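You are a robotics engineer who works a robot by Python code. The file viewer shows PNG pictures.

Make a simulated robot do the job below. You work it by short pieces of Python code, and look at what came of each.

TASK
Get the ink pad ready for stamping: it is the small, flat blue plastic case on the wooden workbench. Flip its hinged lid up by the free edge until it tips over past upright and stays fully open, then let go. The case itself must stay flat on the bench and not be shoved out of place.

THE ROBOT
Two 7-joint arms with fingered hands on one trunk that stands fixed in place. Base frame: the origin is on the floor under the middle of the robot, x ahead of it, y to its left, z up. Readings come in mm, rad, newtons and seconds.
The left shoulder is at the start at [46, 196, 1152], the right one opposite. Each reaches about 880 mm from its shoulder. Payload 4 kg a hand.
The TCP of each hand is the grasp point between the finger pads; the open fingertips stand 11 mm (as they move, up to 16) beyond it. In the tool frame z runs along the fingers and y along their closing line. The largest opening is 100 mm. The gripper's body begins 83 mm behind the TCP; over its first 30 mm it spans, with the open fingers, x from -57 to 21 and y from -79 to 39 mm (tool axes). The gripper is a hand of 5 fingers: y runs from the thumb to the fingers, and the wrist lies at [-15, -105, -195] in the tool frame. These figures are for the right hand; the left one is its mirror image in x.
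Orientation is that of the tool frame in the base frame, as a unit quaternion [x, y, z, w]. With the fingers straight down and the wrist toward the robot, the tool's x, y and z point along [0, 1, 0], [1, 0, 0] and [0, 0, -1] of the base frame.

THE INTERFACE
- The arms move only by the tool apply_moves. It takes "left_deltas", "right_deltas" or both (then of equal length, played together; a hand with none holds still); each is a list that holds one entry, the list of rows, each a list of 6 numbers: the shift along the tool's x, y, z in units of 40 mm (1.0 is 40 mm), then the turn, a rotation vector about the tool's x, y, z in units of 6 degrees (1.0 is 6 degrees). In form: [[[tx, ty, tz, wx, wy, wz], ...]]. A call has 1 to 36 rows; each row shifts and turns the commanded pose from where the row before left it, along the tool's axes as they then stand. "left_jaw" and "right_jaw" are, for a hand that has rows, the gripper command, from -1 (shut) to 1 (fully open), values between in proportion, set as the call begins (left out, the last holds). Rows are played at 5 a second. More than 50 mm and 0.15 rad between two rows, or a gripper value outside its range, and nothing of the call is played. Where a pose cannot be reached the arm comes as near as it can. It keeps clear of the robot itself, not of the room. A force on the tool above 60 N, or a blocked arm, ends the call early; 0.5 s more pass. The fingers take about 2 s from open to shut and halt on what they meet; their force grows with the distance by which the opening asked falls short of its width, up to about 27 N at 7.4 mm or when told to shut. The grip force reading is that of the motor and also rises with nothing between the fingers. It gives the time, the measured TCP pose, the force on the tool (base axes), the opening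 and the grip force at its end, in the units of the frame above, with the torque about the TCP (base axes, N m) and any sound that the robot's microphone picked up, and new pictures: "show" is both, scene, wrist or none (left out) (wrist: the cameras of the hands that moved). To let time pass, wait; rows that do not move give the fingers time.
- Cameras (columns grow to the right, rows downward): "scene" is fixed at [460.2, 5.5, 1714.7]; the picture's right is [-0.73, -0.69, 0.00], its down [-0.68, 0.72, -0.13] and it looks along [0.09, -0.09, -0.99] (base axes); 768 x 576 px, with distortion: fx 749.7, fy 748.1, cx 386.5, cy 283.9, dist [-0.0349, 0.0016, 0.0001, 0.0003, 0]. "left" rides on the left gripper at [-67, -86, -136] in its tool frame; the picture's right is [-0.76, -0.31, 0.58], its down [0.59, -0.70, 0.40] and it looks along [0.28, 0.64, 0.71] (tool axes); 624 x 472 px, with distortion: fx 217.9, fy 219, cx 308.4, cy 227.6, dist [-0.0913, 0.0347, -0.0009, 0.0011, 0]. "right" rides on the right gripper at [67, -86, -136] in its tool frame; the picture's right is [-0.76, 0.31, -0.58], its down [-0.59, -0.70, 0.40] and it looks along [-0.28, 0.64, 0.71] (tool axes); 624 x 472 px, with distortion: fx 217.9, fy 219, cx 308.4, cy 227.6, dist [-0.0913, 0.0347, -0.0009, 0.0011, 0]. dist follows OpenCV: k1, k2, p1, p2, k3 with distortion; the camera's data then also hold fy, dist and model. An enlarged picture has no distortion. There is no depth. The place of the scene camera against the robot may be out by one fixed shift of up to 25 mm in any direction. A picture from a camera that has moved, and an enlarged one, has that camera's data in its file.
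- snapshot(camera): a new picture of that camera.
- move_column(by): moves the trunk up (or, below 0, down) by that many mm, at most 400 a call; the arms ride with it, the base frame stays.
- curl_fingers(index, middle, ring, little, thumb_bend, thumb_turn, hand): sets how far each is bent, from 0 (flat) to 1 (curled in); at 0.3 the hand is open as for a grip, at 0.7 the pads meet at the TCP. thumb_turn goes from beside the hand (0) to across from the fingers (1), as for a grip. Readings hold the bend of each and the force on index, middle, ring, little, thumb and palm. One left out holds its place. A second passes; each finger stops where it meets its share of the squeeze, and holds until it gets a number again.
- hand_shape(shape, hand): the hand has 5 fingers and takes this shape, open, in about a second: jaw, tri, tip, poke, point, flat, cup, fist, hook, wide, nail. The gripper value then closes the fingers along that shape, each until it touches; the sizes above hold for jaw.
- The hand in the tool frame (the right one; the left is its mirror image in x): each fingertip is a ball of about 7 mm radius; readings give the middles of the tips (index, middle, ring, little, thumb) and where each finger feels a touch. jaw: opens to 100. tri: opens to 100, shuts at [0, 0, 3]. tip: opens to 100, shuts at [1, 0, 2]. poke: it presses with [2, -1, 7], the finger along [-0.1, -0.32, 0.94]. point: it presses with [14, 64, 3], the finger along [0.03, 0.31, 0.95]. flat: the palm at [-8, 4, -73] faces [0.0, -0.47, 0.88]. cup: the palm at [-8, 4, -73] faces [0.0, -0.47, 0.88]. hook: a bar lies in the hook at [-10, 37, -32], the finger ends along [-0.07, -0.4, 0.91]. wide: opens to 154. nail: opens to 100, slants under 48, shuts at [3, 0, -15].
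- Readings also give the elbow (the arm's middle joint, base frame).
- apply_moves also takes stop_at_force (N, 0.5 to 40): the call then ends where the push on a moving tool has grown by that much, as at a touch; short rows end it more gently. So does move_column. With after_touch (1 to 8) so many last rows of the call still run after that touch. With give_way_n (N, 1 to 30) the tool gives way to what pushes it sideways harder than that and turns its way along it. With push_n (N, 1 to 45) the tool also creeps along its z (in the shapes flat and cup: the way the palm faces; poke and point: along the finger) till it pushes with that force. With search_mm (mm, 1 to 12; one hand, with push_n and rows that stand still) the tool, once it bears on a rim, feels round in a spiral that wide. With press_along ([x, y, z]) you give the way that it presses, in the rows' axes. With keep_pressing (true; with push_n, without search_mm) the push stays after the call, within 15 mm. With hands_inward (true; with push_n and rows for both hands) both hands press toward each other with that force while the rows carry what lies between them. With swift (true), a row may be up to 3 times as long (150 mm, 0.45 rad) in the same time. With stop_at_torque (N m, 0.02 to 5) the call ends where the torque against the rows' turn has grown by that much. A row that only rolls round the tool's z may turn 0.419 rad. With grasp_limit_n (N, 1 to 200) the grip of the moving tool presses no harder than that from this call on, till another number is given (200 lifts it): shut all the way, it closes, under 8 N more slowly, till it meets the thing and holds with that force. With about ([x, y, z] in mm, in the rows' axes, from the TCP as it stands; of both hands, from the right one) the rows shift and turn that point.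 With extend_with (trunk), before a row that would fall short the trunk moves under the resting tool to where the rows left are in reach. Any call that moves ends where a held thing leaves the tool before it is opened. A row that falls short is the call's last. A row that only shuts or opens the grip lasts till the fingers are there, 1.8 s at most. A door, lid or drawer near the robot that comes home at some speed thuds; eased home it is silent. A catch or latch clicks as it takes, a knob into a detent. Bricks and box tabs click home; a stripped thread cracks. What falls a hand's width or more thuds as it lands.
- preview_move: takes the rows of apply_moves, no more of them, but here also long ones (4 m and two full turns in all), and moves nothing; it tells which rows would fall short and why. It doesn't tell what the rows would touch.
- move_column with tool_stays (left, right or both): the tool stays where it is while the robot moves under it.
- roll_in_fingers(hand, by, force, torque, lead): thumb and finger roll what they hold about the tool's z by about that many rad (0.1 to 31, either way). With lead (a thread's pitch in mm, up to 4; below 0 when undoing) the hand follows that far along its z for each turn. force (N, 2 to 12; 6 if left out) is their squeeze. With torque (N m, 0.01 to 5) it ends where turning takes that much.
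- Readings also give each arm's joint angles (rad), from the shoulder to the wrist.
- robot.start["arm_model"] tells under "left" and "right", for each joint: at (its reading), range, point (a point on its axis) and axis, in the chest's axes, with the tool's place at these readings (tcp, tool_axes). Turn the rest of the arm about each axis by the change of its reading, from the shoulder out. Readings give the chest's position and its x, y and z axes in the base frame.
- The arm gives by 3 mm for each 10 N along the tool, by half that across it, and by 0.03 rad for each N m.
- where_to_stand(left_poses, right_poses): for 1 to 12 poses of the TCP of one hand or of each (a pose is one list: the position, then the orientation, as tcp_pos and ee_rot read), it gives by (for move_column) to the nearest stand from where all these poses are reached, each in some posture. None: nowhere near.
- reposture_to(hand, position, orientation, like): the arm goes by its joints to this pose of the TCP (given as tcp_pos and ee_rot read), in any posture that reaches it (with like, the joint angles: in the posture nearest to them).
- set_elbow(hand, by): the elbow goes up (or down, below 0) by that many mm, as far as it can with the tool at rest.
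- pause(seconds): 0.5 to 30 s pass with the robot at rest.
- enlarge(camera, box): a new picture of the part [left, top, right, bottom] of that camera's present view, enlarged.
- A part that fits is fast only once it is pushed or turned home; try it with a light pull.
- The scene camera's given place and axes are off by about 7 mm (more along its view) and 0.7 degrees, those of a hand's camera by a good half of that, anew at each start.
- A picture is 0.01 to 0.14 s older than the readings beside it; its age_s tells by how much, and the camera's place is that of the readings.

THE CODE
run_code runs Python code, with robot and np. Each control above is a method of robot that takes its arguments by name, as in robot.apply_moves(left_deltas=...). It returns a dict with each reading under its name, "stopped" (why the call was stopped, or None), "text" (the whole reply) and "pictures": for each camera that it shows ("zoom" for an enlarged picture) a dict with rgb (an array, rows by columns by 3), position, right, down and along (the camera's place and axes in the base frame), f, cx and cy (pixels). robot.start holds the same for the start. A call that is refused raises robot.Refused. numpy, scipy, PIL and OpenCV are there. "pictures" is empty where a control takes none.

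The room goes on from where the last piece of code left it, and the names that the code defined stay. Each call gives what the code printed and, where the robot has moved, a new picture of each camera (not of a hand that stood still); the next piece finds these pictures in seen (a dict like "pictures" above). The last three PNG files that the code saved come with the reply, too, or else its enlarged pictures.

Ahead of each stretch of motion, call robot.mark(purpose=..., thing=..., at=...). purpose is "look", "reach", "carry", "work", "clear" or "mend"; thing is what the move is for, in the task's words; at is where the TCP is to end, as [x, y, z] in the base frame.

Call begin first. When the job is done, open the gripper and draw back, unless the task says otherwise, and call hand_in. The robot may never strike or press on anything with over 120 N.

Request:
begin()

```text
The code runs in /workdir/runs/start0.
t: 0.0
left_tcp_pos: [561.6, 154.4, 1149.2]
left_ee_rot: [0.707, 0.707, -0.001, -0.001]
left_wrist_force: [-0.4, 0.5, 0.3]
left_ft_torque: [0.03, -0.01, 0.0]
left_opening: 100.0
left_finger_force: 0.0
left_shape: jaw
left_bend: [0.3, 0.3, 0.3, 0.3, 0.3, 0.98]
left_finger forces: [0.0, 0.1, 0.1, 0.1, 0.0, 0.1]
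left_fingertips: [[-5.5, 54.7, 0.0], [11.2, 57.2, 4.4], [27.7, 57.2, -0.3], [43.0, 53.5, -21.0], [0.0, -57.8, 2.3]]
left_joint angles: [1.454, 0.553, -0.663, 1.815, 0.915, -2.011, 0.778]
left_elbow: [347.4, 358.7, 1117.5]
right_tcp_pos: [434.0, -242.0, 1139.0]
right_ee_rot: [0.708, 0.707, 0.0, 0.0]
right_wrist_force: [-0.4, 1.1, 0.1]
right_ft_torque: [0.02, -0.02, 0.02]
right_opening: 99.8
right_finger_force: 0.0
right_shape: jaw
right_bend: [0.3, 0.3, 0.3, 0.3, 0.3, 0.98]
right_finger forces: [0.0, 0.0, 0.0, 0.1, 0.1, 0.1]
right_fingertips: [[5.7, 55.2, 0.1], [-10.8, 57.2, 4.3], [-27.9, 57.3, 0.3], [-43.1, 53.4, -21.0], [-0.2, -57.6, 3.1]]
right_joint angles: [1.351, 0.976, -0.508, 2.243, 1.297, -2.011, 0.935]
right_elbow: [249.1, -473.0, 1112.2]
trunk travel left (down, up): [-350.0, 397.0]
chest position: [27.6, -0.2, 1152.8]
chest axes: [[0.9962, -0.0004, -0.0867], [0.0004, 1.0, 0.0], [0.0867, -0.0001, 0.9962]]
at 0 s; pictures: scene, right, left
```

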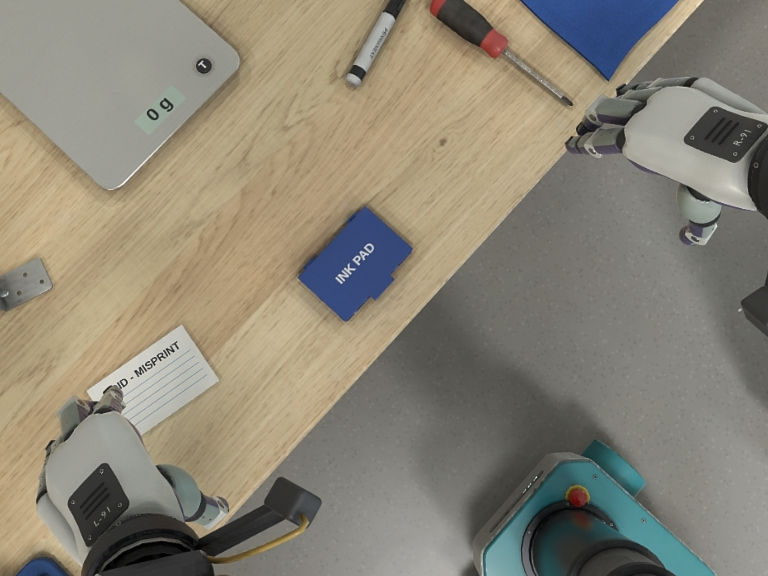

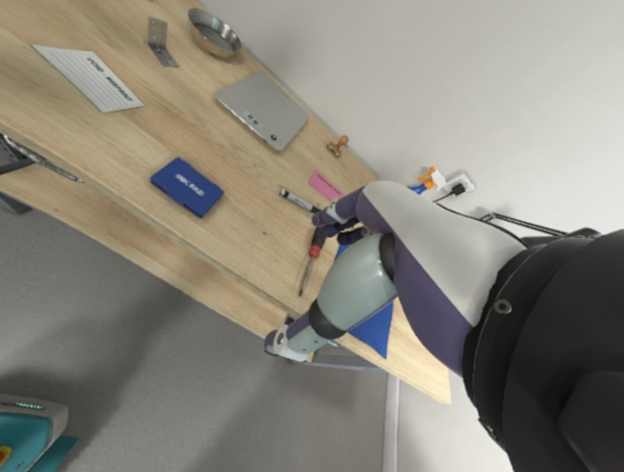

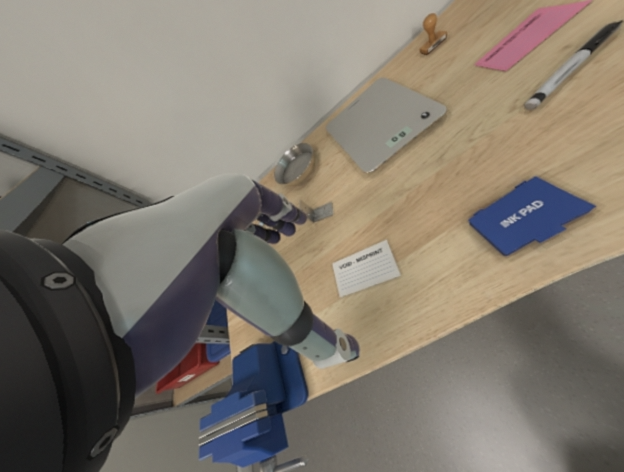

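```python
import numpy as np, cv2
from PIL import Image
S=robot.start
print(S.keys())
for k,v in S['pictures'].items():
    print(k,{a:(b if a!='rgb' else b.shape) for a,b in v.items()})
print(S['arm_model'])
zs=robot.enlarge(camera='scene',box=[280,195,440,335])
zr=robot.enlarge(camera='right',box=[135,145,240,230])
zl=robot.enlarge(camera='left',box=[460,160,610,270])
for z in (zs,zr,zl):
    print({a:(b if a!='rgb' else b.shape) for a,b in z['pictures']['zoom'].items()})
```

```text
dict_keys(['stopped', 'text', 't', 'left_tcp_pos', 'left_ee_rot', 'left_wrist_force', 'left_ft_torque', 'left_opening', 'left_finger_force', 'left_shape', 'left_bend', 'left_finger forces', 'left_fingertips', 'left_joint angles', 'left_elbow', 'right_tcp_pos', 'right_ee_rot', 'right_wrist_force', 'right_ft_torque', 'right_opening', 'right_finger_force', 'right_shape', 'right_bend', 'right_finger forces', 'right_fingertips', 'right_joint angles', 'right_elbow', 'trunk travel left (down, up)', 'chest position', 'chest axes', 'pictures', 'arm_model'])
scene {'position': array([ 460.2,    5.5, 1714.7]), 'right': array([-0.7264, -0.6872,  0.    ]), 'down': array([-0.6815,  0.7204, -0.129 ]), 'along': array([ 0.0887, -0.0937, -0.9916]), 'f': 749.7, 'cx': 386.5, 'cy': 283.9, 'fy': 748.1, 'dist': array([-0.0349,  0.0016,  0.0001,  0.0003,  0.    ]), 'model': 'radial', 'age_s': 0.019, 'rgb': (576, 768, 3)}
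right {'position': array([ 347.9, -174.9, 1274.2]), 'right': array([ 0.3073, -0.7558,  0.5782]), 'down': array([-0.7025, -0.59  , -0.3978]), 'along': array([ 0.6419, -0.284 , -0.7122]), 'f': 217.9, 'cx': 308.4, 'cy': 227.6, 'fy': 219.0, 'dist': array([-0.0913,  0.0347, -0.0009,  0.0011,  0.    ]), 'model': 'radial', 'age_s': 0.035, 'rgb': (472, 624, 3)}
left {'position': array([ 475. ,   89. , 1284.8]), 'right': array([-0.3074, -0.7572, -0.5763]), 'down': array([-0.7043,  0.5883, -0.3973]), 'along': array([ 0.6399,  0.2838, -0.7142]), 'f': 217.9, 'cx': 308.4, 'cy': 227.6, 'fy': 219.0, 'dist': array([-0.0913,  0.0347, -0.0009,  0.0011,  0.    ]), 'model': 'radial', 'age_s': 0.018, 'rgb': (472, 624, 3)}
{'left': {'at': [1.45351, 0.5524, -0.6627, 1.81584, 0.91455, -2.0101, 0.77859], 'range': [[-1.15192, 2.96706], [-0.40143, 2.56563], [-2.56563, 2.56563], [0.03491, 2.51327], [-2.86234, 2.86234], [-2.00713, 2.00713], [-3.00197, 3.00197]], 'point': [[19.5, 125.3, 0.3], [19.5, 196.2, 0.3], [106.5, 250.3, -10.0], [322.2, 360.4, -11.1], [370.0, 307.6, 67.2], [412.0, 170.7, 228.1], [448.8, 170.7, 187.2]], 'axis': [[0.0, -1.0, 0.0], [0.1166, 0.0, 0.9932], [-0.8454, -0.5248, 0.0992], [0.3391, -0.671, -0.6593], [-0.1952, 0.6354, -0.7471], [-0.5222, -0.7121, -0.4692], [-0.6684, 0.0, 0.7438]], 'slides': [False, False, False, False, False, False, False], 'tcp': [533.6, 155.7, 43.0], 'tool_axes': [[-0.0002, 1.0, -0.0002], [0.9963, 0.0002, 0.0861], [0.0861, -0.0002, -0.9963]]}, 'right': {'at': [1.35141, 0.97564, -0.50719, 2.24345, 1.29626, -2.0101, 0.93567], 'range': [[-1.15192, 2.96706], [-0.40143, 2.56563], [-2.56563, 2.56563], [0.03491, 2.51327], [-2.86234, 2.86234], [-2.00713, 2.00713], [-3.00197, 3.00197]], 'point': [[19.5, -125.2, 0.3], [19.5, -196.1, 0.3], [75.8, -281.4, -12.3], [225.0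, -472.0, -18.2], [260.7, -412.7, 61.8], [285.4, -255.6, 207.2], [322.2, -255.7, 166.3]], 'axis': [[0.0, -1.0, 0.0], [-0.2173, 0.0, -0.9761], [0.5473, -0.828, -0.1218], [-0.6009, -0.4901, 0.6315], [0.1146, 0.729, 0.6748], [0.5986, -0.5928, 0.5387], [0.6688, -0.0003, -0.7434]], 'slides': [False, False, False, False, False, False, False], 'tcp': [407.1, -240.7, 22.1], 'tool_axes': [[-0.0002, 1.0, -0.0006], [0.9962, 0.0002, 0.0867], [0.0867, -0.0006, -0.9962]]}}
{'position': array([ 460.2,    5.5, 1714.7]), 'right': array([-0.7264, -0.6872,  0.    ]), 'down': array([-0.6815,  0.7204, -0.129 ]), 'along': array([ 0.0887, -0.0937, -0.9916]), 'f': 3073.8, 'cx': 492.8, 'cy': 365.7, 'age_s': 0.019, 'rgb': (576, 768, 3)}
{'position': array([ 347.9, -174.9, 1274.2]), 'right': array([ 0.3073, -0.7558,  0.5782]), 'down': array([-0.7025, -0.59  , -0.3978]), 'along': array([ 0.6419, -0.284 , -0.7122]), 'f': 1148.2, 'cx': 977.4, 'cy': 456.9, 'age_s': 0.035, 'rgb': (471, 624, 3)}
{'position': array([ 475. ,   89. , 1284.8]), 'right': array([-0.3074, -0.7572, -0.5763]), 'down': array([-0.7043,  0.5883, -0.3973]), 'along': array([ 0.6399,  0.2838, -0.7142]), 'f': 873.9, 'cx': -630.4, 'cy': 287.7, 'age_s': 0.018, 'rgb': (471, 624, 3)}
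at 0 s; pictures: 002_zoom.png, 003_zoom.png, 004_zoom.png
```

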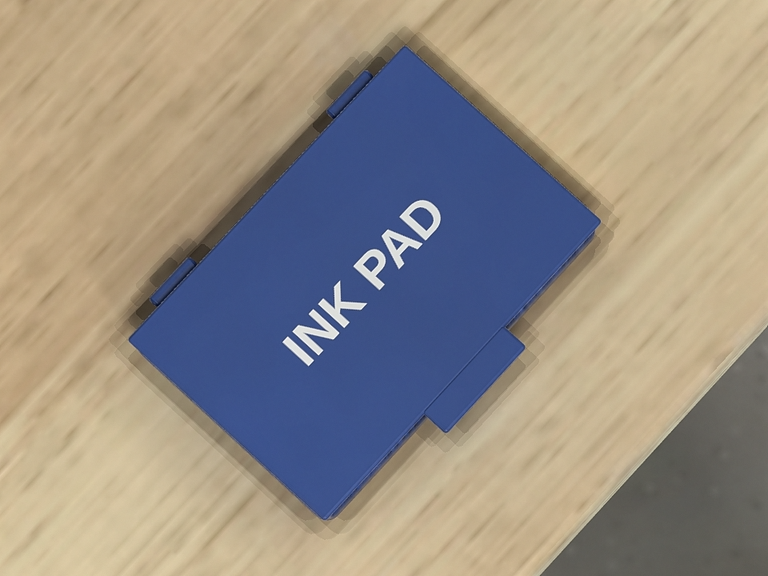

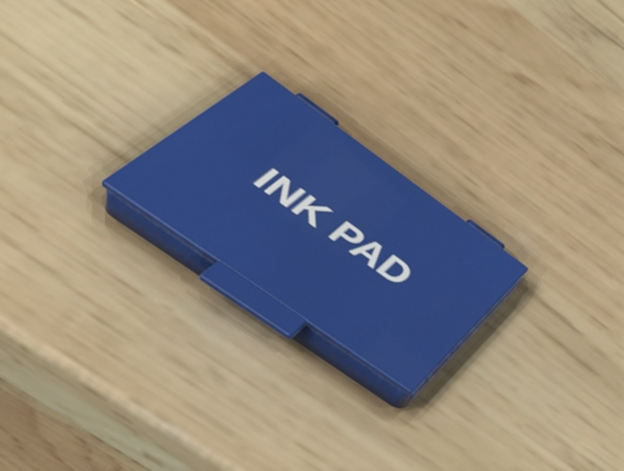

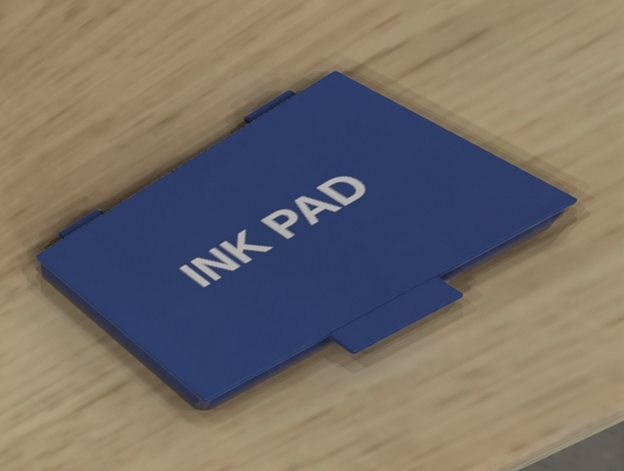

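```python
Zs,Zr,Zl=[z['pictures']['zoom'] for z in (zs,zr,zl)]
def ray(c,u,v):
    if 'dist' in c and c['dist'] is not None and np.any(c['dist']):
        K=np.array([[c['f'],0,c['cx']],[0,c.get('fy',c['f']),c['cy']],[0,0,1.]])
        x,y=cv2.undistortPoints(np.array([[[u,v]]],float),K,np.array(c['dist']))[0,0]
    else:
        x=(u-c['cx'])/c['f'];y=(v-c['cy'])/c.get('fy',c['f'])
    d=np.array(c['along'])+x*np.array(c['right'])+y*np.array(c['down'])
    return np.array(c['position'],float),d/np.linalg.norm(d)
def tri(rs):
    A=np.zeros((3,3));b=np.zeros(3)
    for o,d in rs:
        M=np.eye(3)-np.outer(d,d);A+=M;b+=M@o
    p=np.linalg.solve(A,b)
    return p,[float(np.linalg.norm(np.cross(p-o,d))) for o,d in rs]
def onz(c,u,v,z):
    o,d=ray(c,u,v);return o+d*(z-o[2])/d[2]
def proj(c,P):
    q=np.asarray(P,float)-c['position'];x=q@c['right']/(q@c['along']);y=q@c['down']/(q@c['along'])
    if 'dist' in c:
        k1,k2,p1,p2,k3=c['dist'];r2=x*x+y*y;s=1+k1*r2+k2*r2*r2
        x,y=x*s+2*p1*x*y+p2*(r2+2*x*x),y*s+p1*(r2+2*y*y)+2*p2*x*y
    return np.array([c['cx']+c['f']*x,c['cy']+c.get('fy',c['f'])*y])
np.set_printoptions(precision=1,suppress=True)
pts={'BL':[(130,340),(263,72),(38,257)],'BR':[(405,47),(528,268),(335,71)],'FR':[(600,221),(412,393),(577,199)],'FL':[(325,517),(103,183),(205,400)],
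'TOL':[(446,433),(200,277),(354,352)],'TOR':[(525,347),(291,337),(463,295)],'TIL':[(425,415),(217,260),(331,335)],'TIR':[(506,329),(307,321),(441,277)]}
for k,v in pts.items():
    rs=[ray(c,*p) for c,p in zip((Zs,Zr,Zl),v)]
    p,e=tri(rs);p2,e2=tri(rs[1:])
    print(k,p,np.round(e,1),'| hands',p2,np.round(e2,1), '| scene', onz(Zs,*v[0],p2[2]))
```

```text
BL [615.2 -16.4 902.8] [9.9 7.7 3.3] | hands [623.  -19.6 895.6] [1.5 1.5] | scene [609.2  -9.9 895.6]
BR [ 615.3 -123.2  904.3] [7.8 6.1 3.8] | hands [ 622.6 -127.7  897. ] [0.5 0.5] | scene [ 610.8 -118.9  897. ]
FR [ 545.4 -124.   904.5] [8.2 6.  3.8] | hands [ 551.3 -127.9  898.1] [1. 1.] | scene [ 539.3 -120.1  898.1]
FL [545.8 -17.  901.6] [10.   7.4  3.6] | hands [552.1 -19.6 895.7] [1.7 1.7] | scene [538.  -11.5 895.7]
TOL [537.5 -55.2 902.7] [9.7 7.1 3.8] | hands [543.7 -58.3 896.6] [1.4 1.4] | scene [530.  -50.  896.6]
TOR [537.5 -85.9 903.5] [9.  6.8 3.6] | hands [543.5 -89.3 897.3] [1.5 1.5] | scene [530.5 -81.4 897.3]
TIL [544.6 -54.8 904.3] [9.7 7.3 3.6] | hands [550.9 -58.  898.1] [1.6 1.6] | scene [537.3 -49.6 898.1]
TIR [544.2 -85.9 905.5] [9.1 6.9 3.5] | hands [550.4 -89.4 899.2] [1.5 1.5] | scene [537.4 -81.2 899.2]
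at 0 s; pictures: none, as the robot has not moved
```

```python
z1=robot.enlarge(camera='right',box=[146,170,196,214])['pictures']['zoom']
z2=robot.enlarge(camera='right',box=[175,185,228,225])['pictures']['zoom']
z3=robot.enlarge(camera='left',box=[464,205,560,265])['pictures']['zoom']
for z in (z1,z2,z3): print(z['f'],z['cx'],z['cy'])
```

```text
2224.1 1771.1 612.5
2394.6 1519.4 490.3
1301.0 -965.2 187.4
at 0 s; pictures: 005_zoom.png, 006_zoom.png, 007_zoom.png
```

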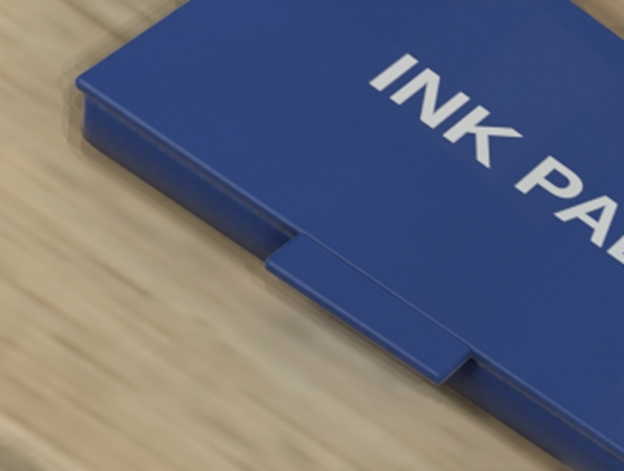

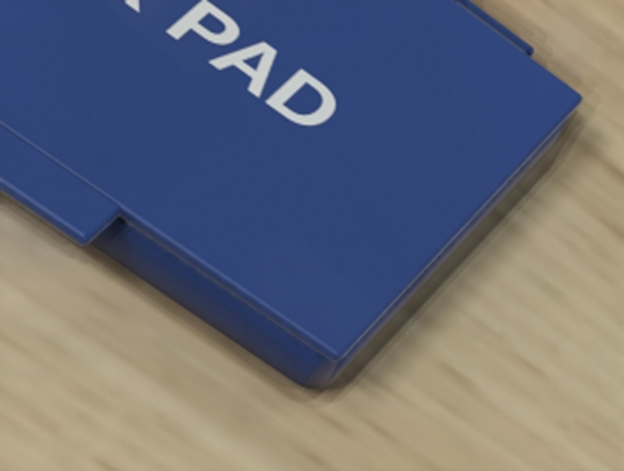

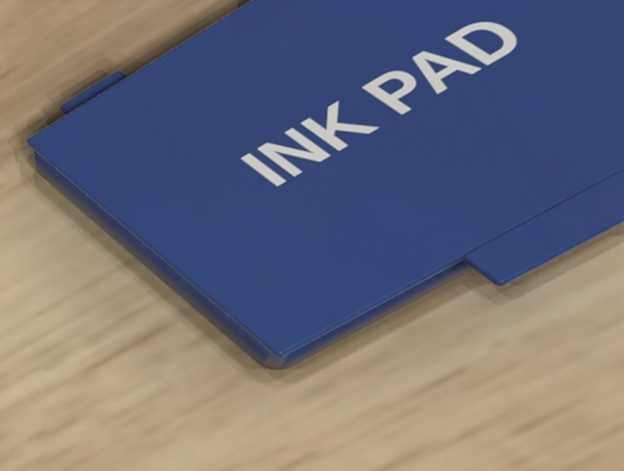

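```python
def onx(c,u,v,x):
    o,d=ray(c,u,v);return o+d*(x-o[0])/d[0]
def ony(c,u,v,y):
    o,d=ray(c,u,v);return o+d*(y-o[1])/d[1]
print('lid corner',onz(z1,77,82,897), 'lid edge',onz(z1,290,232,897),onz(z2,340,357,897))
for x in (551,552,553):
    print(x,onx(z1,90,143,x),onx(z1,200,219,x),onx(z1,262,259,x),onx(z2,300,384,x),onx(z2,100,251,x))
print('tab',onz(z1,267,260,897),onz(z1,440,378,897),onz(z1,297,232,897),onz(z1,473,350,897))
print('left side', onz(z3,28,141,897), onz(z3,277,356,897))
for y in (-19,-20,-21): print(y,ony(z3,36,174,y),ony(z3,150,274,y),ony(z3,260,366,y))
c1=robot.enlarge(camera='right',box=[25,30,155,125])['pictures']['zoom']
c2=robot.enlarge(camera='left',box=[320,228,415,305])['pictures']['zoom']
c3=robot.enlarge(camera='scene',box=[70,310,240,450])['pictures']['zoom']
```

```text
lid corner [553.1 -20.7 897. ] lid edge [552.2 -57.5 897. ] [ 552.8 -128.   897. ]
551 [551.  -25.  886.4] [551.  -43.9 885.7] [551.  -54.7 886.2] [ 551.  -124.9  885.4] [551.  -89.5 885.1]
552 [552.  -24.2 884.5] [552.  -43.2 883.8] [552.  -54.1 884.3] [ 552.  -124.7  883.5] [552.  -89.  883.2]
553 [553.  -23.5 882.6] [553.  -42.6 881.9] [553.  -53.5 882.4] [ 553.  -124.5  881.6] [553.  -88.6 881.3]
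tab [545.7 -58.6 897. ] [545.4 -89.3 897. ] [552.9 -58.2 897. ] [553.1 -89.6 897. ]
left side [621.4 -18.2 897. ] [550.2 -18.  897. ]
-19 [620.4 -19.  876.3] [584.1 -19.  875.9] [553.6 -19.  878.4]
-20 [621.7 -20.  872.5] [585.1 -20.  872.1] [554.4 -20.  874.6]
-21 [623.1 -21.  868.7] [586.2 -21.  868.3] [555.1 -21.  870.9]
at 0 s; pictures: 008_zoom.png, 009_zoom.png, 010_zoom.png
```

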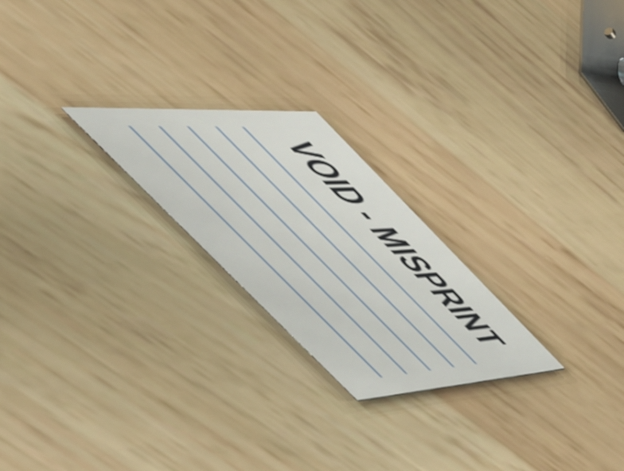

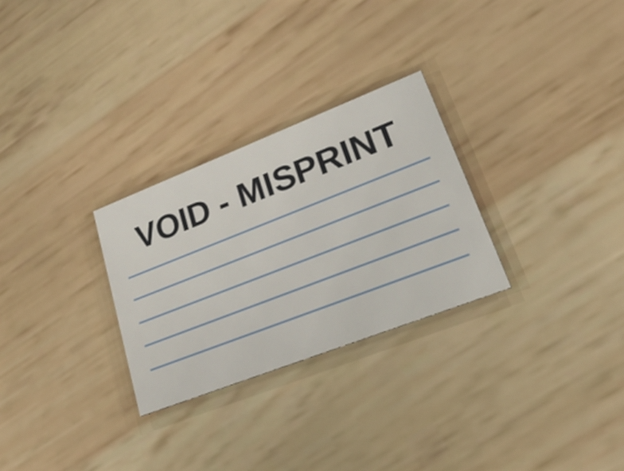

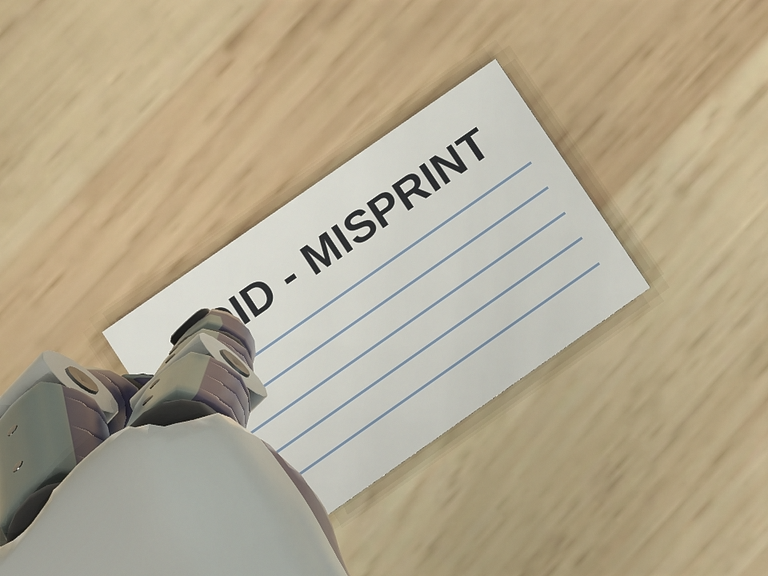

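```python
for a,b,c in [((63,107),(139,415),None),((317,111),(94,211),(103,332)),((565,369),(421,70),(496,59)),((358,400),(510,287),(649,288))]:
    p,e=tri([ray(c1,*a),ray(c2,*b)]);print(p,np.round(e,1), None if c is None else onz(c3,*c,p[2]))
P0=S['pictures']
print('edge', onz(Zs,540,575,882),onz(Zs,767,325,882), onz(Zl,495,470,882),onz(Zl,623,421,882), onz(Zr,0,330,882),onz(Zr,195,465,882))
for nm,uv in dict(scale1=(112,190),scale2=(240,63),pen=(353,82),sd=(572,104),sd2=(435,5)).items():
    print(nm,onz(P0['scene'],*uv,890)+[13,-8,0])
# hinge knuckles
for a,b,c in [((155,300),(300,95),(60,231)),((190,259),(338,121),(101,211)),((330,112),(470,221),(246,117)),((367,72),(504,244),(292,91))]:
    p,e=tri([ray(Zr,*b),ray(Zl,*c)]);print('hinge',p,np.round(e,1),onz(Zs,*a,p[2]))
```

```text
[639.3 246.6 879.6] [3.1 3.1] None
[713.6 230.8 879. ] [2.8 2.8] [694.6 242.8 879. ]
[687.3 106.4 878.1] [1.8 1.8] [670.2 117.5 878.1]
[612.4 122.1 879.5] [2.5 2.5] [595.2 132.5 879.5]
edge [486.1 -40.4 882. ] [ 487.9 -132.9  882. ] [500.4 -59.8 882. ] [498.  -90.2 882. ] [502.7 -31.4 882. ] [499.1 -94.7 882. ]
scale1 [847.1  55.3 890. ]
scale2 [ 848.2 -151.7  890. ]
pen [ 736.7 -224.8  890. ]
sd [ 535.7 -378.9  890. ]
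sd2 [ 732.8 -359.5  890. ]
hinge [627.1 -32.  893.4] [0.6 0.6] [612.3 -22.4 893.4]
hinge [625.6 -46.6 895. ] [1.5 1.5] [612.9 -36.9 895. ]
hinge [ 626.4 -101.3  894. ] [0.5 0.5] [613.6 -92.2 894. ]
hinge [ 625.1 -115.6  896.4] [0.8 0.8] [ 613.6 -106.8  896.4]
at 0 s; pictures: none, as the robot has not moved
```

```python
from scipy.spatial.transform import Rotation as Rot, Slerp
R0=np.array([[0,1,0],[1,0,0],[0,0,-1.]]).T
def orient(pitch=0,yaw=0,roll=0):
    # pitch>0: fingers nose down; yaw>0: fingers turn to the left
    return Rot.from_euler('z',yaw,degrees=True).as_matrix()@Rot.from_euler('y',pitch,degrees=True).as_matrix()@Rot.from_euler('x',roll,degrees=True).as_matrix()@R0
def pose(r,h='right'):
    return np.array(r[h+'_tcp_pos'],float),Rot.from_quat(r[h+'_ee_rot']).as_matrix()
def rows_for(p,R,path):
    out=[]
    for q,Q in path:
        out.append([float(a) for a in np.r_[R.T@(q-p)/40, Rot.from_matrix(R.T@Q).as_rotvec()/np.radians(6)]])
        p,R=q,Q
    return out
tipo=np.array([20,102,-22.])
p,R=pose(S)
for pitch,yaw in [(0,0),(5,0),(0,15),(5,15),(0,30)]:
    Q=orient(pitch,yaw)
    tips=[(520,-74,920),(530,-74,888),(541,-74,888),(555,-74,920),(590,-74,955),(625,-74,965),(660,-74,958)]
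    path=[(np.array(t)-Q@tipo,Q) for t in tips]
    r=robot.preview_move(right_deltas=[rows_for(p,R,path)])
    print(pitch,yaw,r['text'])
```

```text
0 0 every row is in reach
right fingertips at the last pose, as now bent (base frame): [[613.0, -87.0, 937.0], [615.0, -104.0, 933.0], [615.0, -121.0, 937.0], [611.0, -136.0, 958.0], [500.0, -93.0, 934.0]]
5 0 every row is in reach
right fingertips at the last pose, as now bent (base frame): [[611.0, -87.0, 941.0], [613.0, -104.0, 937.0], [613.0, -121.0, 941.0], [611.0, -136.0, 962.0], [498.0, -93.0, 948.0]]
0 15 every row is in reach
right fingertips at the last pose, as now bent (base frame): [[618.0, -98.0, 937.0], [624.0, -114.0, 933.0], [629.0, -131.0, 937.0], [629.0, -146.0, 958.0], [510.0, -134.0, 934.0]]
5 15 every row is in reach
right fingertips at the last pose, as now bent (base frame): [[616.0, -99.0, 941.0], [622.0, -115.0, 937.0], [627.0, -131.0, 941.0], [629.0, -146.0, 962.0], [509.0, -134.0, 948.0]]
0 30 every row is in reach
right fingertips at the last pose, as now bent (base frame): [[626.0, -108.0, 937.0], [636.0, -122.0, 933.0], [645.0, -137.0, 937.0], [649.0, -152.0, 958.0], [531.0, -170.0, 934.0]]
at 0 s; pictures: scene
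```

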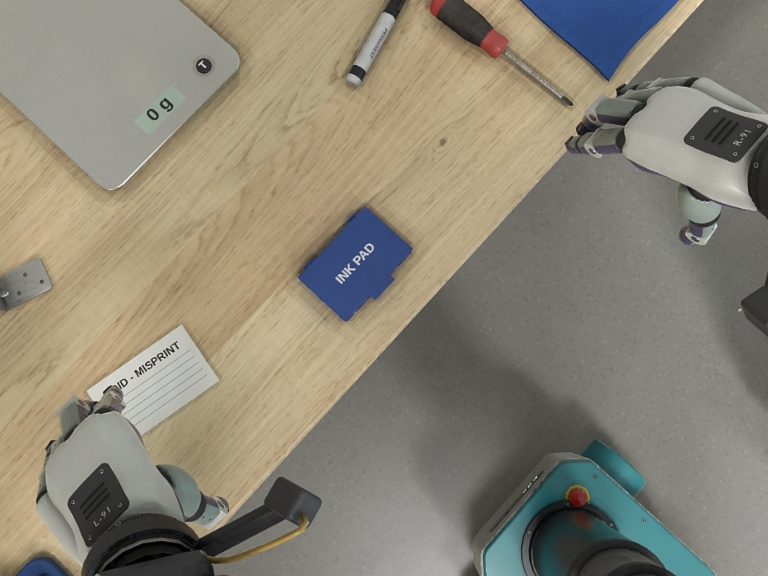

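```python
robot.mark(purpose='reach',thing="free edge of the ink pad's lid",at=[420,-94,893])
r=robot.curl_fingers(hand='right',index=0.03,middle=0.9,ring=0.9,little=0.9)
print(r['text'])
```

```text
t: 1.3
left_tcp_pos: [561.6, 154.4, 1149.2]
left_ee_rot: [0.707, 0.707, -0.001, -0.001]
left_wrist_force: [-0.3, -0.8, -0.7]
left_mean force: [-0.04, -0.07, -0.07]
left_ft_torque: [0.0, 0.01, -0.01]
left_opening: 100.0
left_finger_force: 0.0
left_shape: jaw
left_bend: [0.3, 0.3, 0.3, 0.3, 0.3, 0.98]
left_finger forces: [0.0, 0.1, 0.0, 0.0, 0.0, 0.0]
left_fingertips: [[-5.5, 54.7, 0.0], [11.2, 57.2, 4.4], [27.7, 57.2, -0.3], [43.0, 53.5, -21.0], [0.0, -57.8, 2.3]]
left_joint angles: [1.454, 0.553, -0.663, 1.815, 0.915, -2.011, 0.778]
left_elbow: [347.4, 358.7, 1117.5]
right_tcp_pos: [433.9, -242.0, 1139.0]
right_ee_rot: [0.708, 0.707, 0.0, 0.0]
right_wrist_force: [-0.6, 0.1, -0.5]
right_mean force: [-0.01, 0.14, -0.04]
right_ft_torque: [0.02, 0.02, -0.03]
right_opening: 129.9
right_finger_force: 0.0
right_shape: fingers
right_bend: [0.07, 0.74, 0.71, 0.71, 0.3, 0.98]
right_finger forces: [0.0, 0.0, 0.0, 0.0, 0.1, 0.0]
right_fingertips: [[10.9, 85.0, -17.1], [-9.6, 4.1, -5.8], [-27.1, 6.4, -0.1], [-42.3, 8.9, -12.3], [-0.2, -57.6, 3.1]]
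right_joint angles: [1.351, 0.976, -0.508, 2.243, 1.297, -2.011, 0.935]
right_elbow: [249.1, -473.0, 1112.2]
trunk travel left (down, up): [-350.0, 397.0]
chest position: [27.6, -0.3, 1152.8]
chest axes: [[0.9962, -0.0004, -0.0867], [0.0004, 1.0, 0.0], [0.0867, -0.0001, 0.9962]]
at 1 s; pictures: scene, right
```

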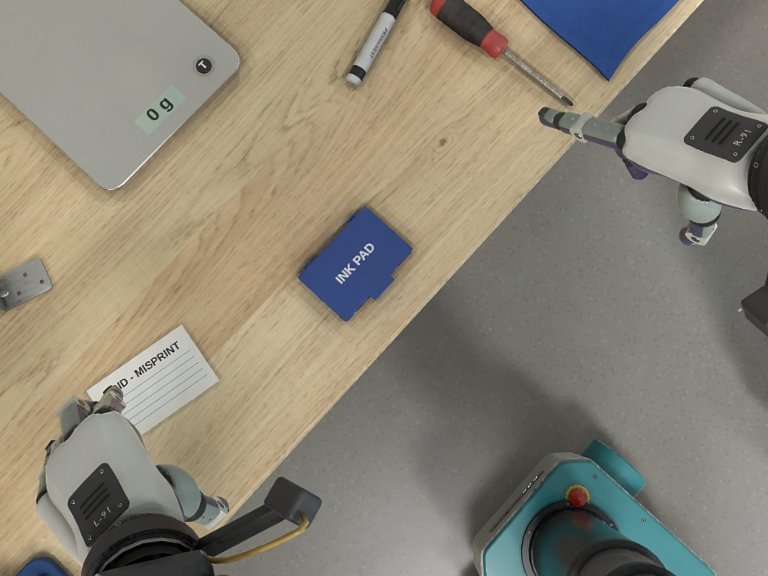

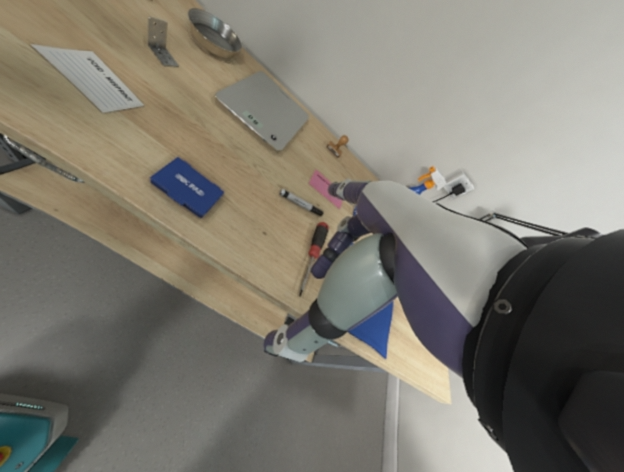

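```python
r=robot.snapshot(camera='right')
print(r['text'])
f1=robot.enlarge(camera='right',box=[300,160,404,238])['pictures']['zoom']
f2=robot.enlarge(camera='scene',box=[525,80,665,185])['pictures']['zoom']
f3=robot.snapshot(camera='left')
```

```text
taken
at 1 s; pictures: 020_zoom.png, 021_zoom.png
```

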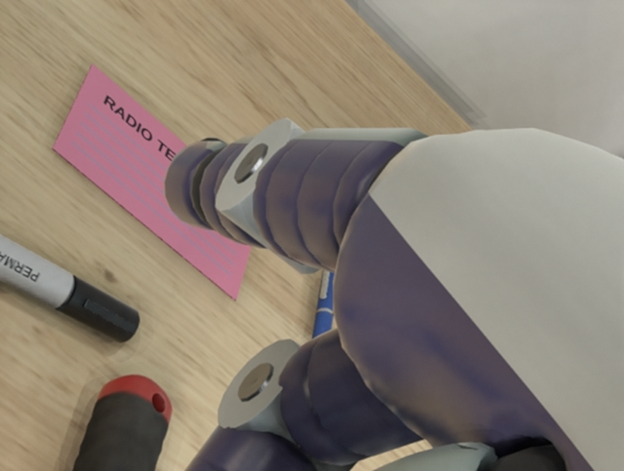

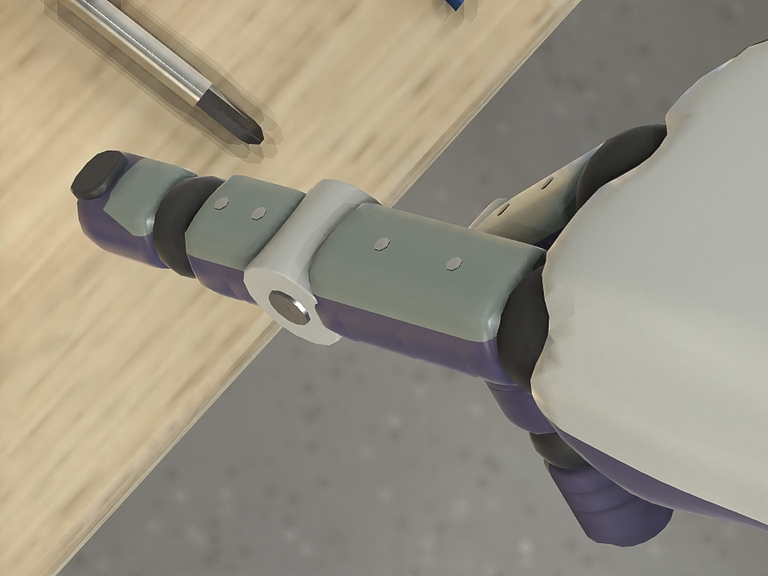

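```python
r0=robot.preview_move(right_deltas=[[[0,0,0,0,0,0]]]);print(r0['text'])
p=np.array([433.9,-242,1139.]);R=Rot.from_quat([0.708,0.707,0,0]).as_matrix()
def tool(P): return R.T@(P-p)
tipw=p+R@np.array([10.9,85,-17.1])
print('tip proj right',proj(f1,tipw),'scene',proj(f2,tipw), 'shifted',proj(f2,tipw-[13,-8,0]))
f2s=dict(f2);f2s['position']=f2['position']+[13,-8,0]
P,e=tri([ray(f1,251,162),ray(f2s,287,307)]);print('index PIP pin',tool(P),e)
P,e=tri([ray(f1,197,190),ray(f2s,112,210)]);print('index tip',tool(P),e)
for x in (-4,-2,0,2):
    print('middle PIP pin',x,tool(ony(f1,255,380,-242+x)))
for x in (14,17,20):
    print('index PIP pin',x,tool(ony(f1,251,162,-242+x)))
g=robot.enlarge(camera='right',box=[280,170,420,300])['pictures']['zoom']
print(g['f'],g['cx'],g['cy'])
Image.fromarray(f3['pictures']['left']['rgb']).save('l.png')
Image.fromarray(g['rgb']).save('g.png')
```

```text
every row is in reach
right fingertips at the last pose, as now bent (base frame): [[519.0, -230.0, 1158.0], [438.0, -251.0, 1146.0], [440.0, -268.0, 1140.0], [443.0, -283.0, 1152.0], [376.0, -241.0, 1137.0]]
tip proj right [213.2 162.9] scene [ 87.7 147.2] shifted [118.  246.3]
index PIP pin [ 13.1  60.8 -39. ] [2.56166659878827, 2.5616665987882823]
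index tip [ 5.6 90.1 -7.9] [1.7845174517871416, 1.784517451787007]
middle PIP pin -4 [ -3.9  41.7 -24.6]
middle PIP pin -2 [ -1.9  38.1 -27.7]
middle PIP pin 0 [  0.   34.5 -30.8]
middle PIP pin 2 [  2.   30.9 -33.9]
index PIP pin 14 [ 14.1  64.8 -35.4]
index PIP pin 17 [ 17.1  56.3 -41. ]
index PIP pin 20 [ 20.1  47.8 -46.7]
771.2 159.4 208.0
at 1 s; pictures: scene, l.png, g.png
```

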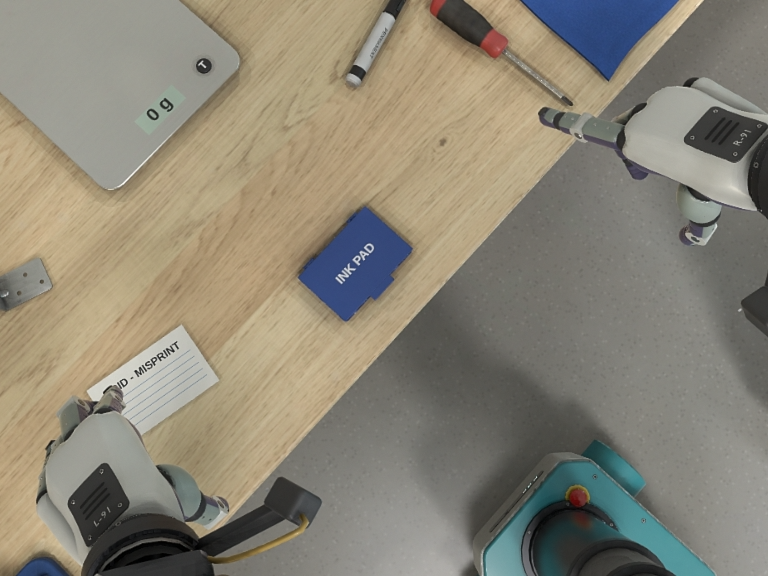

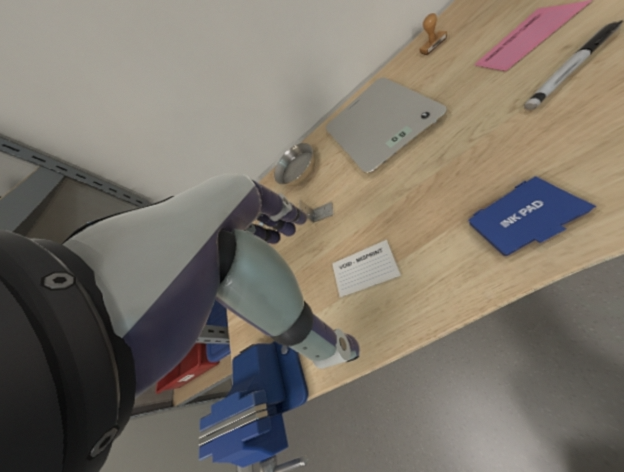

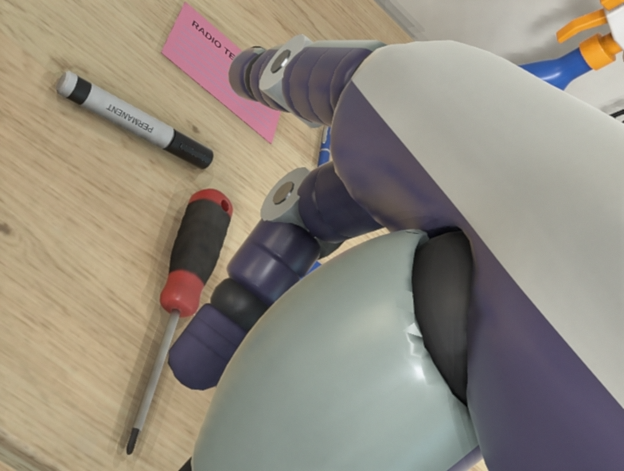

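```python
def line(p,R,q,Q,n,ease=True):
    sl=Slerp([0,1],Rot.from_matrix([R,Q]));out=[]
    for i in range(1,n+1):
        s=i/n
        if ease: s=0.5-0.5*np.cos(np.pi*s)
        out.append((p+(q-p)*s,sl(min(s,1)).as_matrix()))
    return out
def brief(r,h='right'):
    print('t',r['t'],'stopped',r['stopped'])
    for k in r:
        if k.startswith(h) or 'sound' in k or 'heard' in k: print(' ',k,r[k])
p=np.array([433.9,-242,1139.]);R=Rot.from_quat([0.708,0.707,0,0]).as_matrix()
Q=orient(0,0,0)
q=np.array([430,-85,900.])
robot.mark(purpose='reach',thing="free edge of the ink pad's lid",at=q.tolist())
r=robot.apply_moves(right_deltas=[rows_for(p,R,line(p,R,q,Q,11))],show='both')
brief(r)
```

```text
t 4.2 stopped None
  right_tcp_pos [429.3, -83.6, 900.5]
  right_ee_rot [0.708, 0.707, 0.0, 0.0]
  right_wrist_force [0.2, 0.1, -0.2]
  right_ft_torque [-0.01, -0.01, 0.03]
  right_opening 134.9
  right_finger_force 0.1
  right_shape fingers
  right_bend [0.02, 0.9, 0.9, 0.89, 0.3, 0.98]
  right_finger forces [0.0, 0.0, 0.0, 0.0, 0.1, 0.1]
  right_fingertips [[11.2, 88.7, -22.6], [-10.0, -16.9, -27.2], [-23.6, -21.6, -32.0], [-33.8, -17.2, -33.3], [-0.2, -57.6, 3.1]]
  right_joint angles [1.136, 0.742, -1.232, 2.388, 0.628, -1.756, 1.398]
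  right_elbow [286.9, -407.3, 1024.3]
  right joints allow a turn about the tool's z of [1.396, -4.363]
at 4 s; pictures: scene, right
```

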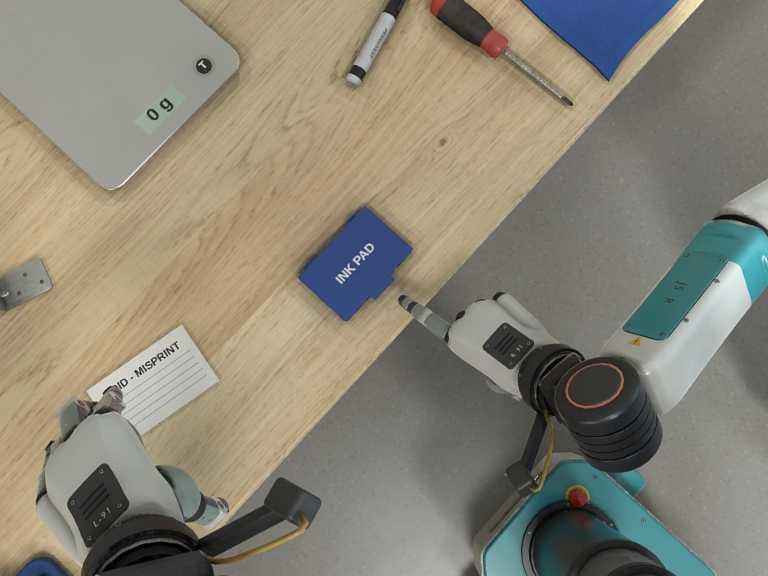

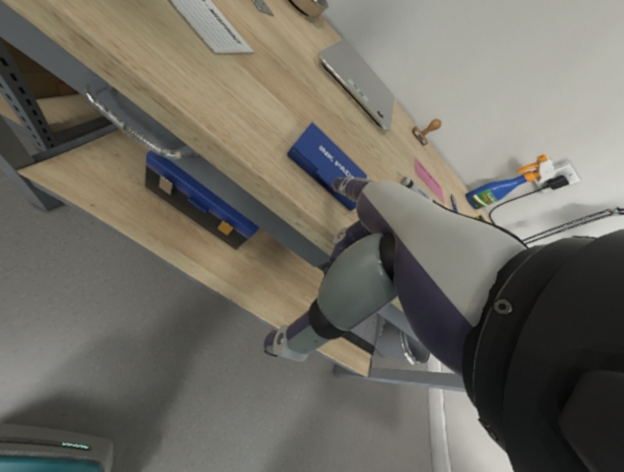

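```python
r1=r
a1=robot.enlarge(camera='right',box=[275,115,405,213])['pictures']['zoom']
a2=robot.enlarge(camera='scene',box=[330,230,470,335])['pictures']['zoom']
a3=robot.enlarge(camera='left',box=[490,185,624,286])['pictures']['zoom']
p,R=pose(r1);tipo=np.array(r1['right_fingertips'][0]);tipw=p+R@tipo
print(tipw,proj(a1,tipw),proj(a2,tipw-[13,-8,0]),proj(a3,tipw))
```

```text
[518.  -72.5 923.1] [302.9 323.1] [390.2 404.3] [449.8 269.9]
at 4 s; pictures: 028_zoom.png, 029_zoom.png, 030_zoom.png
```

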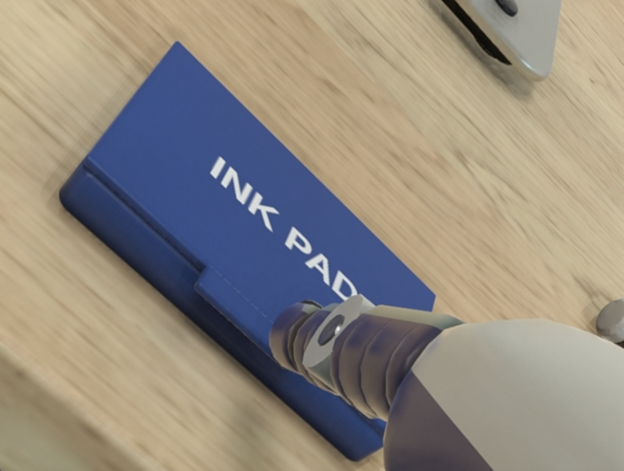

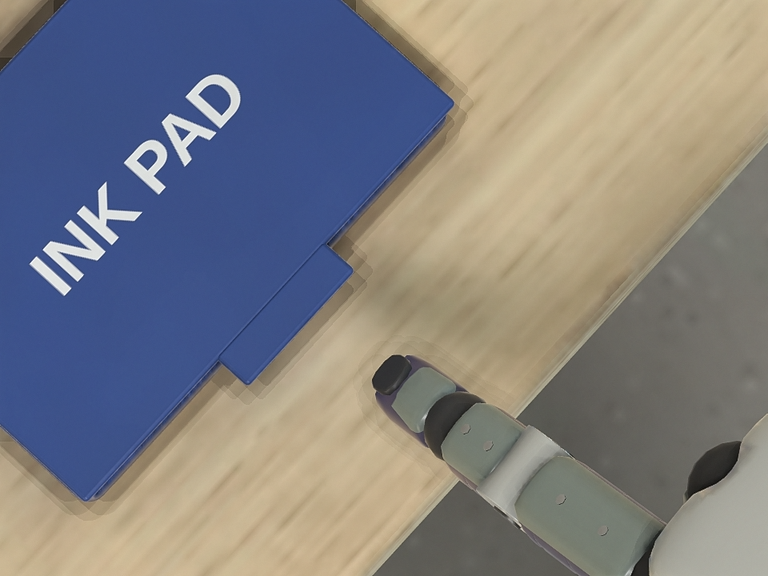

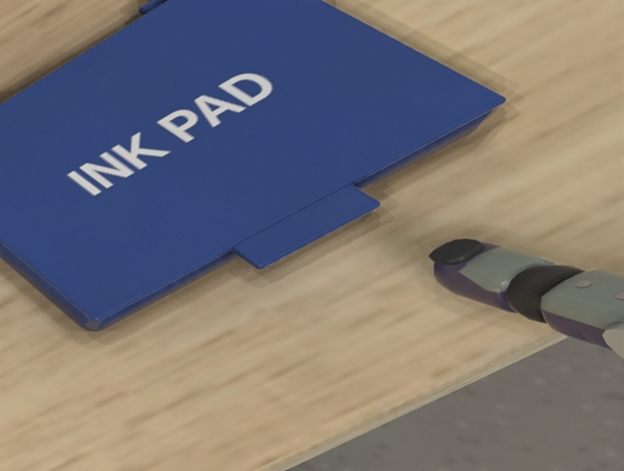

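```python
from scipy.optimize import least_squares
def adj(c,e):
    B=np.array([c['right'],c['down'],c['along']]).T
    B2=B@Rot.from_rotvec(e[3:]).as_matrix()
    d=dict(c);d['position']=c['position']+B@e[:3];d['right'],d['down'],d['along']=B2.T
    return d
def model(m):
    x0,y0,zt,yaw,W,D,tw,td=m
    c,s=np.cos(yaw),np.sin(yaw)
    f=lambda a,b:np.array([x0+c*a-s*b,y0+s*a+c*b,zt])
    return dict(FL=f(0,W/2),FR=f(0,-W/2),BL=f(D,W/2),BR=f(D,-W/2),TOL=f(-td,tw/2),TOR=f(-td,-tw/2),TIL=f(0,tw/2),TIR=f(0,-tw/2))
obs=[]
for k,v in pts.items():
    if k in('TIL','TIR'): continue
    for cam,c,uv in zip('srl',(Zs,Zr,Zl),v): obs.append((cam,c,k,uv,2.0))
obs+=[('r',a1,'BL',(177,41),1.5),('r',a1,'FL',(87,157),1.5),('r',a1,'BR',(436,296),2),('r',a1,'TOL',(197,284),2),
      ('s',a2,'FR',(454,103),2),('s',a2,'TOR',(353,270),2),('s',a2,'TOL',(248,385),2),('s',a2,'FL',(86,500),2),
      ('l',a3,'FR',(506,99),2),('l',a3,'TOR',(380,204),2),('l',a3,'TOL',(259,268),2),('l',a3,'FL',(95,320),2)]
tip0=np.array([433.9+85,-242+10.9,1139+17.1])
fix=[('r',a1,tipw,(301,336),5),('s',a2,tipw,(403,388),5),('l',a3,tipw,(457,266),4),('s',f2,tip0,(113,203),10)]
card=[((63,107),(139,415),None),((317,111),(94,211),(103,332)),((565,369),(421,70),(496,59)),((358,400),(510,287),(649,288))]
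def res(x):
    E=dict(s=x[0:6],r=x[6:12],l=x[12:18]);M=model(x[18:26]);o=[]
    for cam,c,k,uv,s in obs:o+=list((proj(adj(c,E[cam]),M[k])-uv)/s)
    for cam,c,P,uv,s in fix:o+=list((proj(adj(c,E[cam]),P)-uv)/s)
    for i,(a,b,cc) in enumerate(card):
        P=np.r_[x[27+2*i:29+2*i],x[26]]
        for cam,c,uv in (('r',c1,a),('l',c2,b),('s',c3,cc)):
            if uv is not None:o+=list((proj(adj(c,E[cam]),P)-uv)/1.5)
    o+=list(E['s']/[13,13,13,.008,.008,.008])+list(E['r']/[2.5,2.5,2.5,.005,.005,.005])+list(E['l']/[2.5,2.5,2.5,.005,.005,.005])
    return np.array(o)
x0=np.r_[np.zeros(18),551,-74,897,0,108,71,31,7.5,880,639,246,713,230,687,106,612,122]
sol=least_squares(res,x0,x_scale='jac');x=sol.x
cov=np.linalg.inv(sol.jac.T@sol.jac)
np.set_printoptions(precision=3,suppress=True)
print(x[:18].reshape(3,6));print(x[18:27]);print(np.sqrt(np.diag(cov))[18:27]);print(sol.cost,len(sol.fun))
np.set_printoptions(precision=1,suppress=True)
E=dict(s=x[0:6],r=x[6:12],l=x[12:18]);M=model(x[18:26]);print(M)
for cam,c,P,uv,s in fix:print(proj(adj(c,E[cam]),P),uv)
A1=adj(a1,E['r'])
for xx in (0,1,2): print('base bottom',xx,onx(A1,65,206,x[18]+xx),onx(A1,200,322,x[18]+xx),onx(A1,352,460,x[18]+xx))
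print('lid lower edge',onx(A1,84,166,x[18]),onx(A1,194,290,x[18]-x[25]))
print('edge',onz(adj(a2,E['s']),372,575,x[26]),onz(adj(a2,E['s']),767,143,x[26]),onz(adj(a3,E['l']),287,470,x[26]),onz(adj(a3,E['l']),560,340,x[26]))
```

```text
[[-3.171 -8.701  5.882  0.004 -0.003  0.015]
 [ 0.381  0.086 -5.898  0.002 -0.003 -0.004]
 [ 0.076 -0.262 -0.397 -0.    -0.005  0.004]]
[550.77  -70.743 897.214   0.001 108.548  71.07   31.31    8.117 883.219]
[0.627 0.636 1.094 0.003 0.38  0.369 0.308 0.214 1.819]
13.04626820154367 108
{'FL': array([550.7, -16.5, 897.2]), 'FR': array([ 550.8, -125. ,  897.2]), 'BL': array([621.8, -16.4, 897.2]), 'BR': array([ 621.9, -124.9,  897.2]), 'TOL': array([542.6, -55.1, 897.2]), 'TOR': array([542.7, -86.4, 897.2]), 'TIL': array([550.8, -55.1, 897.2]), 'TIR': array([550.8, -86.4, 897.2])}
[300.4 331.3] (301, 336)
[399.9 389.5] (403, 388)
[460.8 266.4] (457, 266)
[115.7 202.7] (113, 203)
base bottom 0 [550.8 -19.6 882.6] [550.8 -64.  883.1] [ 550.8 -121.2  881.9]
base bottom 1 [551.8 -19.6 881.8] [551.8 -64.2 882.4] [ 551.8 -121.7  881.1]
base bottom 2 [552.8 -19.7 881.1] [552.8 -64.4 881.6] [ 552.8 -122.2  880.4]
lid lower edge [550.8 -17.3 895. ] [542.7 -55.3 895.2]
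edge [499.3 -44.7 883.2] [ 499.4 -164.4  883.2] [498.4 -22.7 883.2] [498.7 -88.3 883.2]
at 4 s; pictures: none, as the robot has not moved
```

```python
p,R=pose(r1);Q=orient(0,0,0)
tips=[(520,-72.2,920),(523,-71.7,914),(526,-71.2,907),(528,-70.9,901),(529.5,-70.7,896.5),(530,-70.7,894)]+[(530,-70.7,z) for z in np.arange(893,886.4,-0.8)]
path=[(np.array(t)-Q@tipo,Q) for t in tips]
robot.mark(purpose='reach',thing="free edge of the ink pad's lid",at=path[-1][0].tolist())
r=robot.apply_moves(right_deltas=[rows_for(p,R,path)],stop_at_force=1.5)
brief(r);print(r['text'][:300])
def tipof(r):
    p,R=pose(r);return p+R@np.array(r['right_fingertips'][0])
print('tip',tipof(r))
def look():
    a=robot.enlarge(camera='right',box=[275,125,405,223])['pictures']['zoom']
    b=robot.enlarge(camera='scene',box=[280,195,460,330])['pictures']['zoom']
    c=robot.enlarge(camera='left',box=[460,160,610,270])['pictures']['zoom']
    return a,b,c
L=look()
```

```text
t 7.9 stopped None
  right_tcp_pos [442.3, -82.0, 863.4]
  right_ee_rot [0.708, 0.707, 0.0, 0.0]
  right_wrist_force [-0.3, 0.4, -0.9]
  right_ft_torque [0.0, 0.01, 0.0]
  right_opening 135.0
  right_finger_force 0.0
  right_shape fingers
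  right_bend [0.02, 0.9, 0.9, 0.89, 0.3, 0.98]
  right_finger forces [0.0, 0.0, 0.1, 0.1, 0.0, 0.1]
  right_fingertips [[11.2, 88.7, -22.6], [-10.0, -16.9, -27.2], [-23.6, -21.6, -32.0], [-33.8, -17.2, -33.3], [-0.2, -57.6, 3.1]]
  right_joint angles [1.094, 0.745, -1.297, 2.321, 0.541, -1.663, 1.393]
  right_elbow [281.9, -407.9, 1015.3]
  right joints allow a turn about the tool's z of [1.396, -4.363]
t: 7.9
left_tcp_pos: [562.5, 157.0, 1149.6]
left_ee_rot: [0.707, 0.707, -0.001, -0.001]
left_wrist_force: [-0.7, -0.5, -0.2]
left_ft_torque: [-0.03, 0.01, -0.03]
left_opening: 100.0
left_finger_force: 0.0
left_shape: jaw
left_bend: [0.3, 0.3, 0.3, 0.3, 0.3, 0.98]
left_finger forces: [0.1, 0.0, 0.0, 
tip [531.  -70.9 886. ]
at 8 s; pictures: scene, right, 032_zoom.png, 033_zoom.png, 034_zoom.png
```

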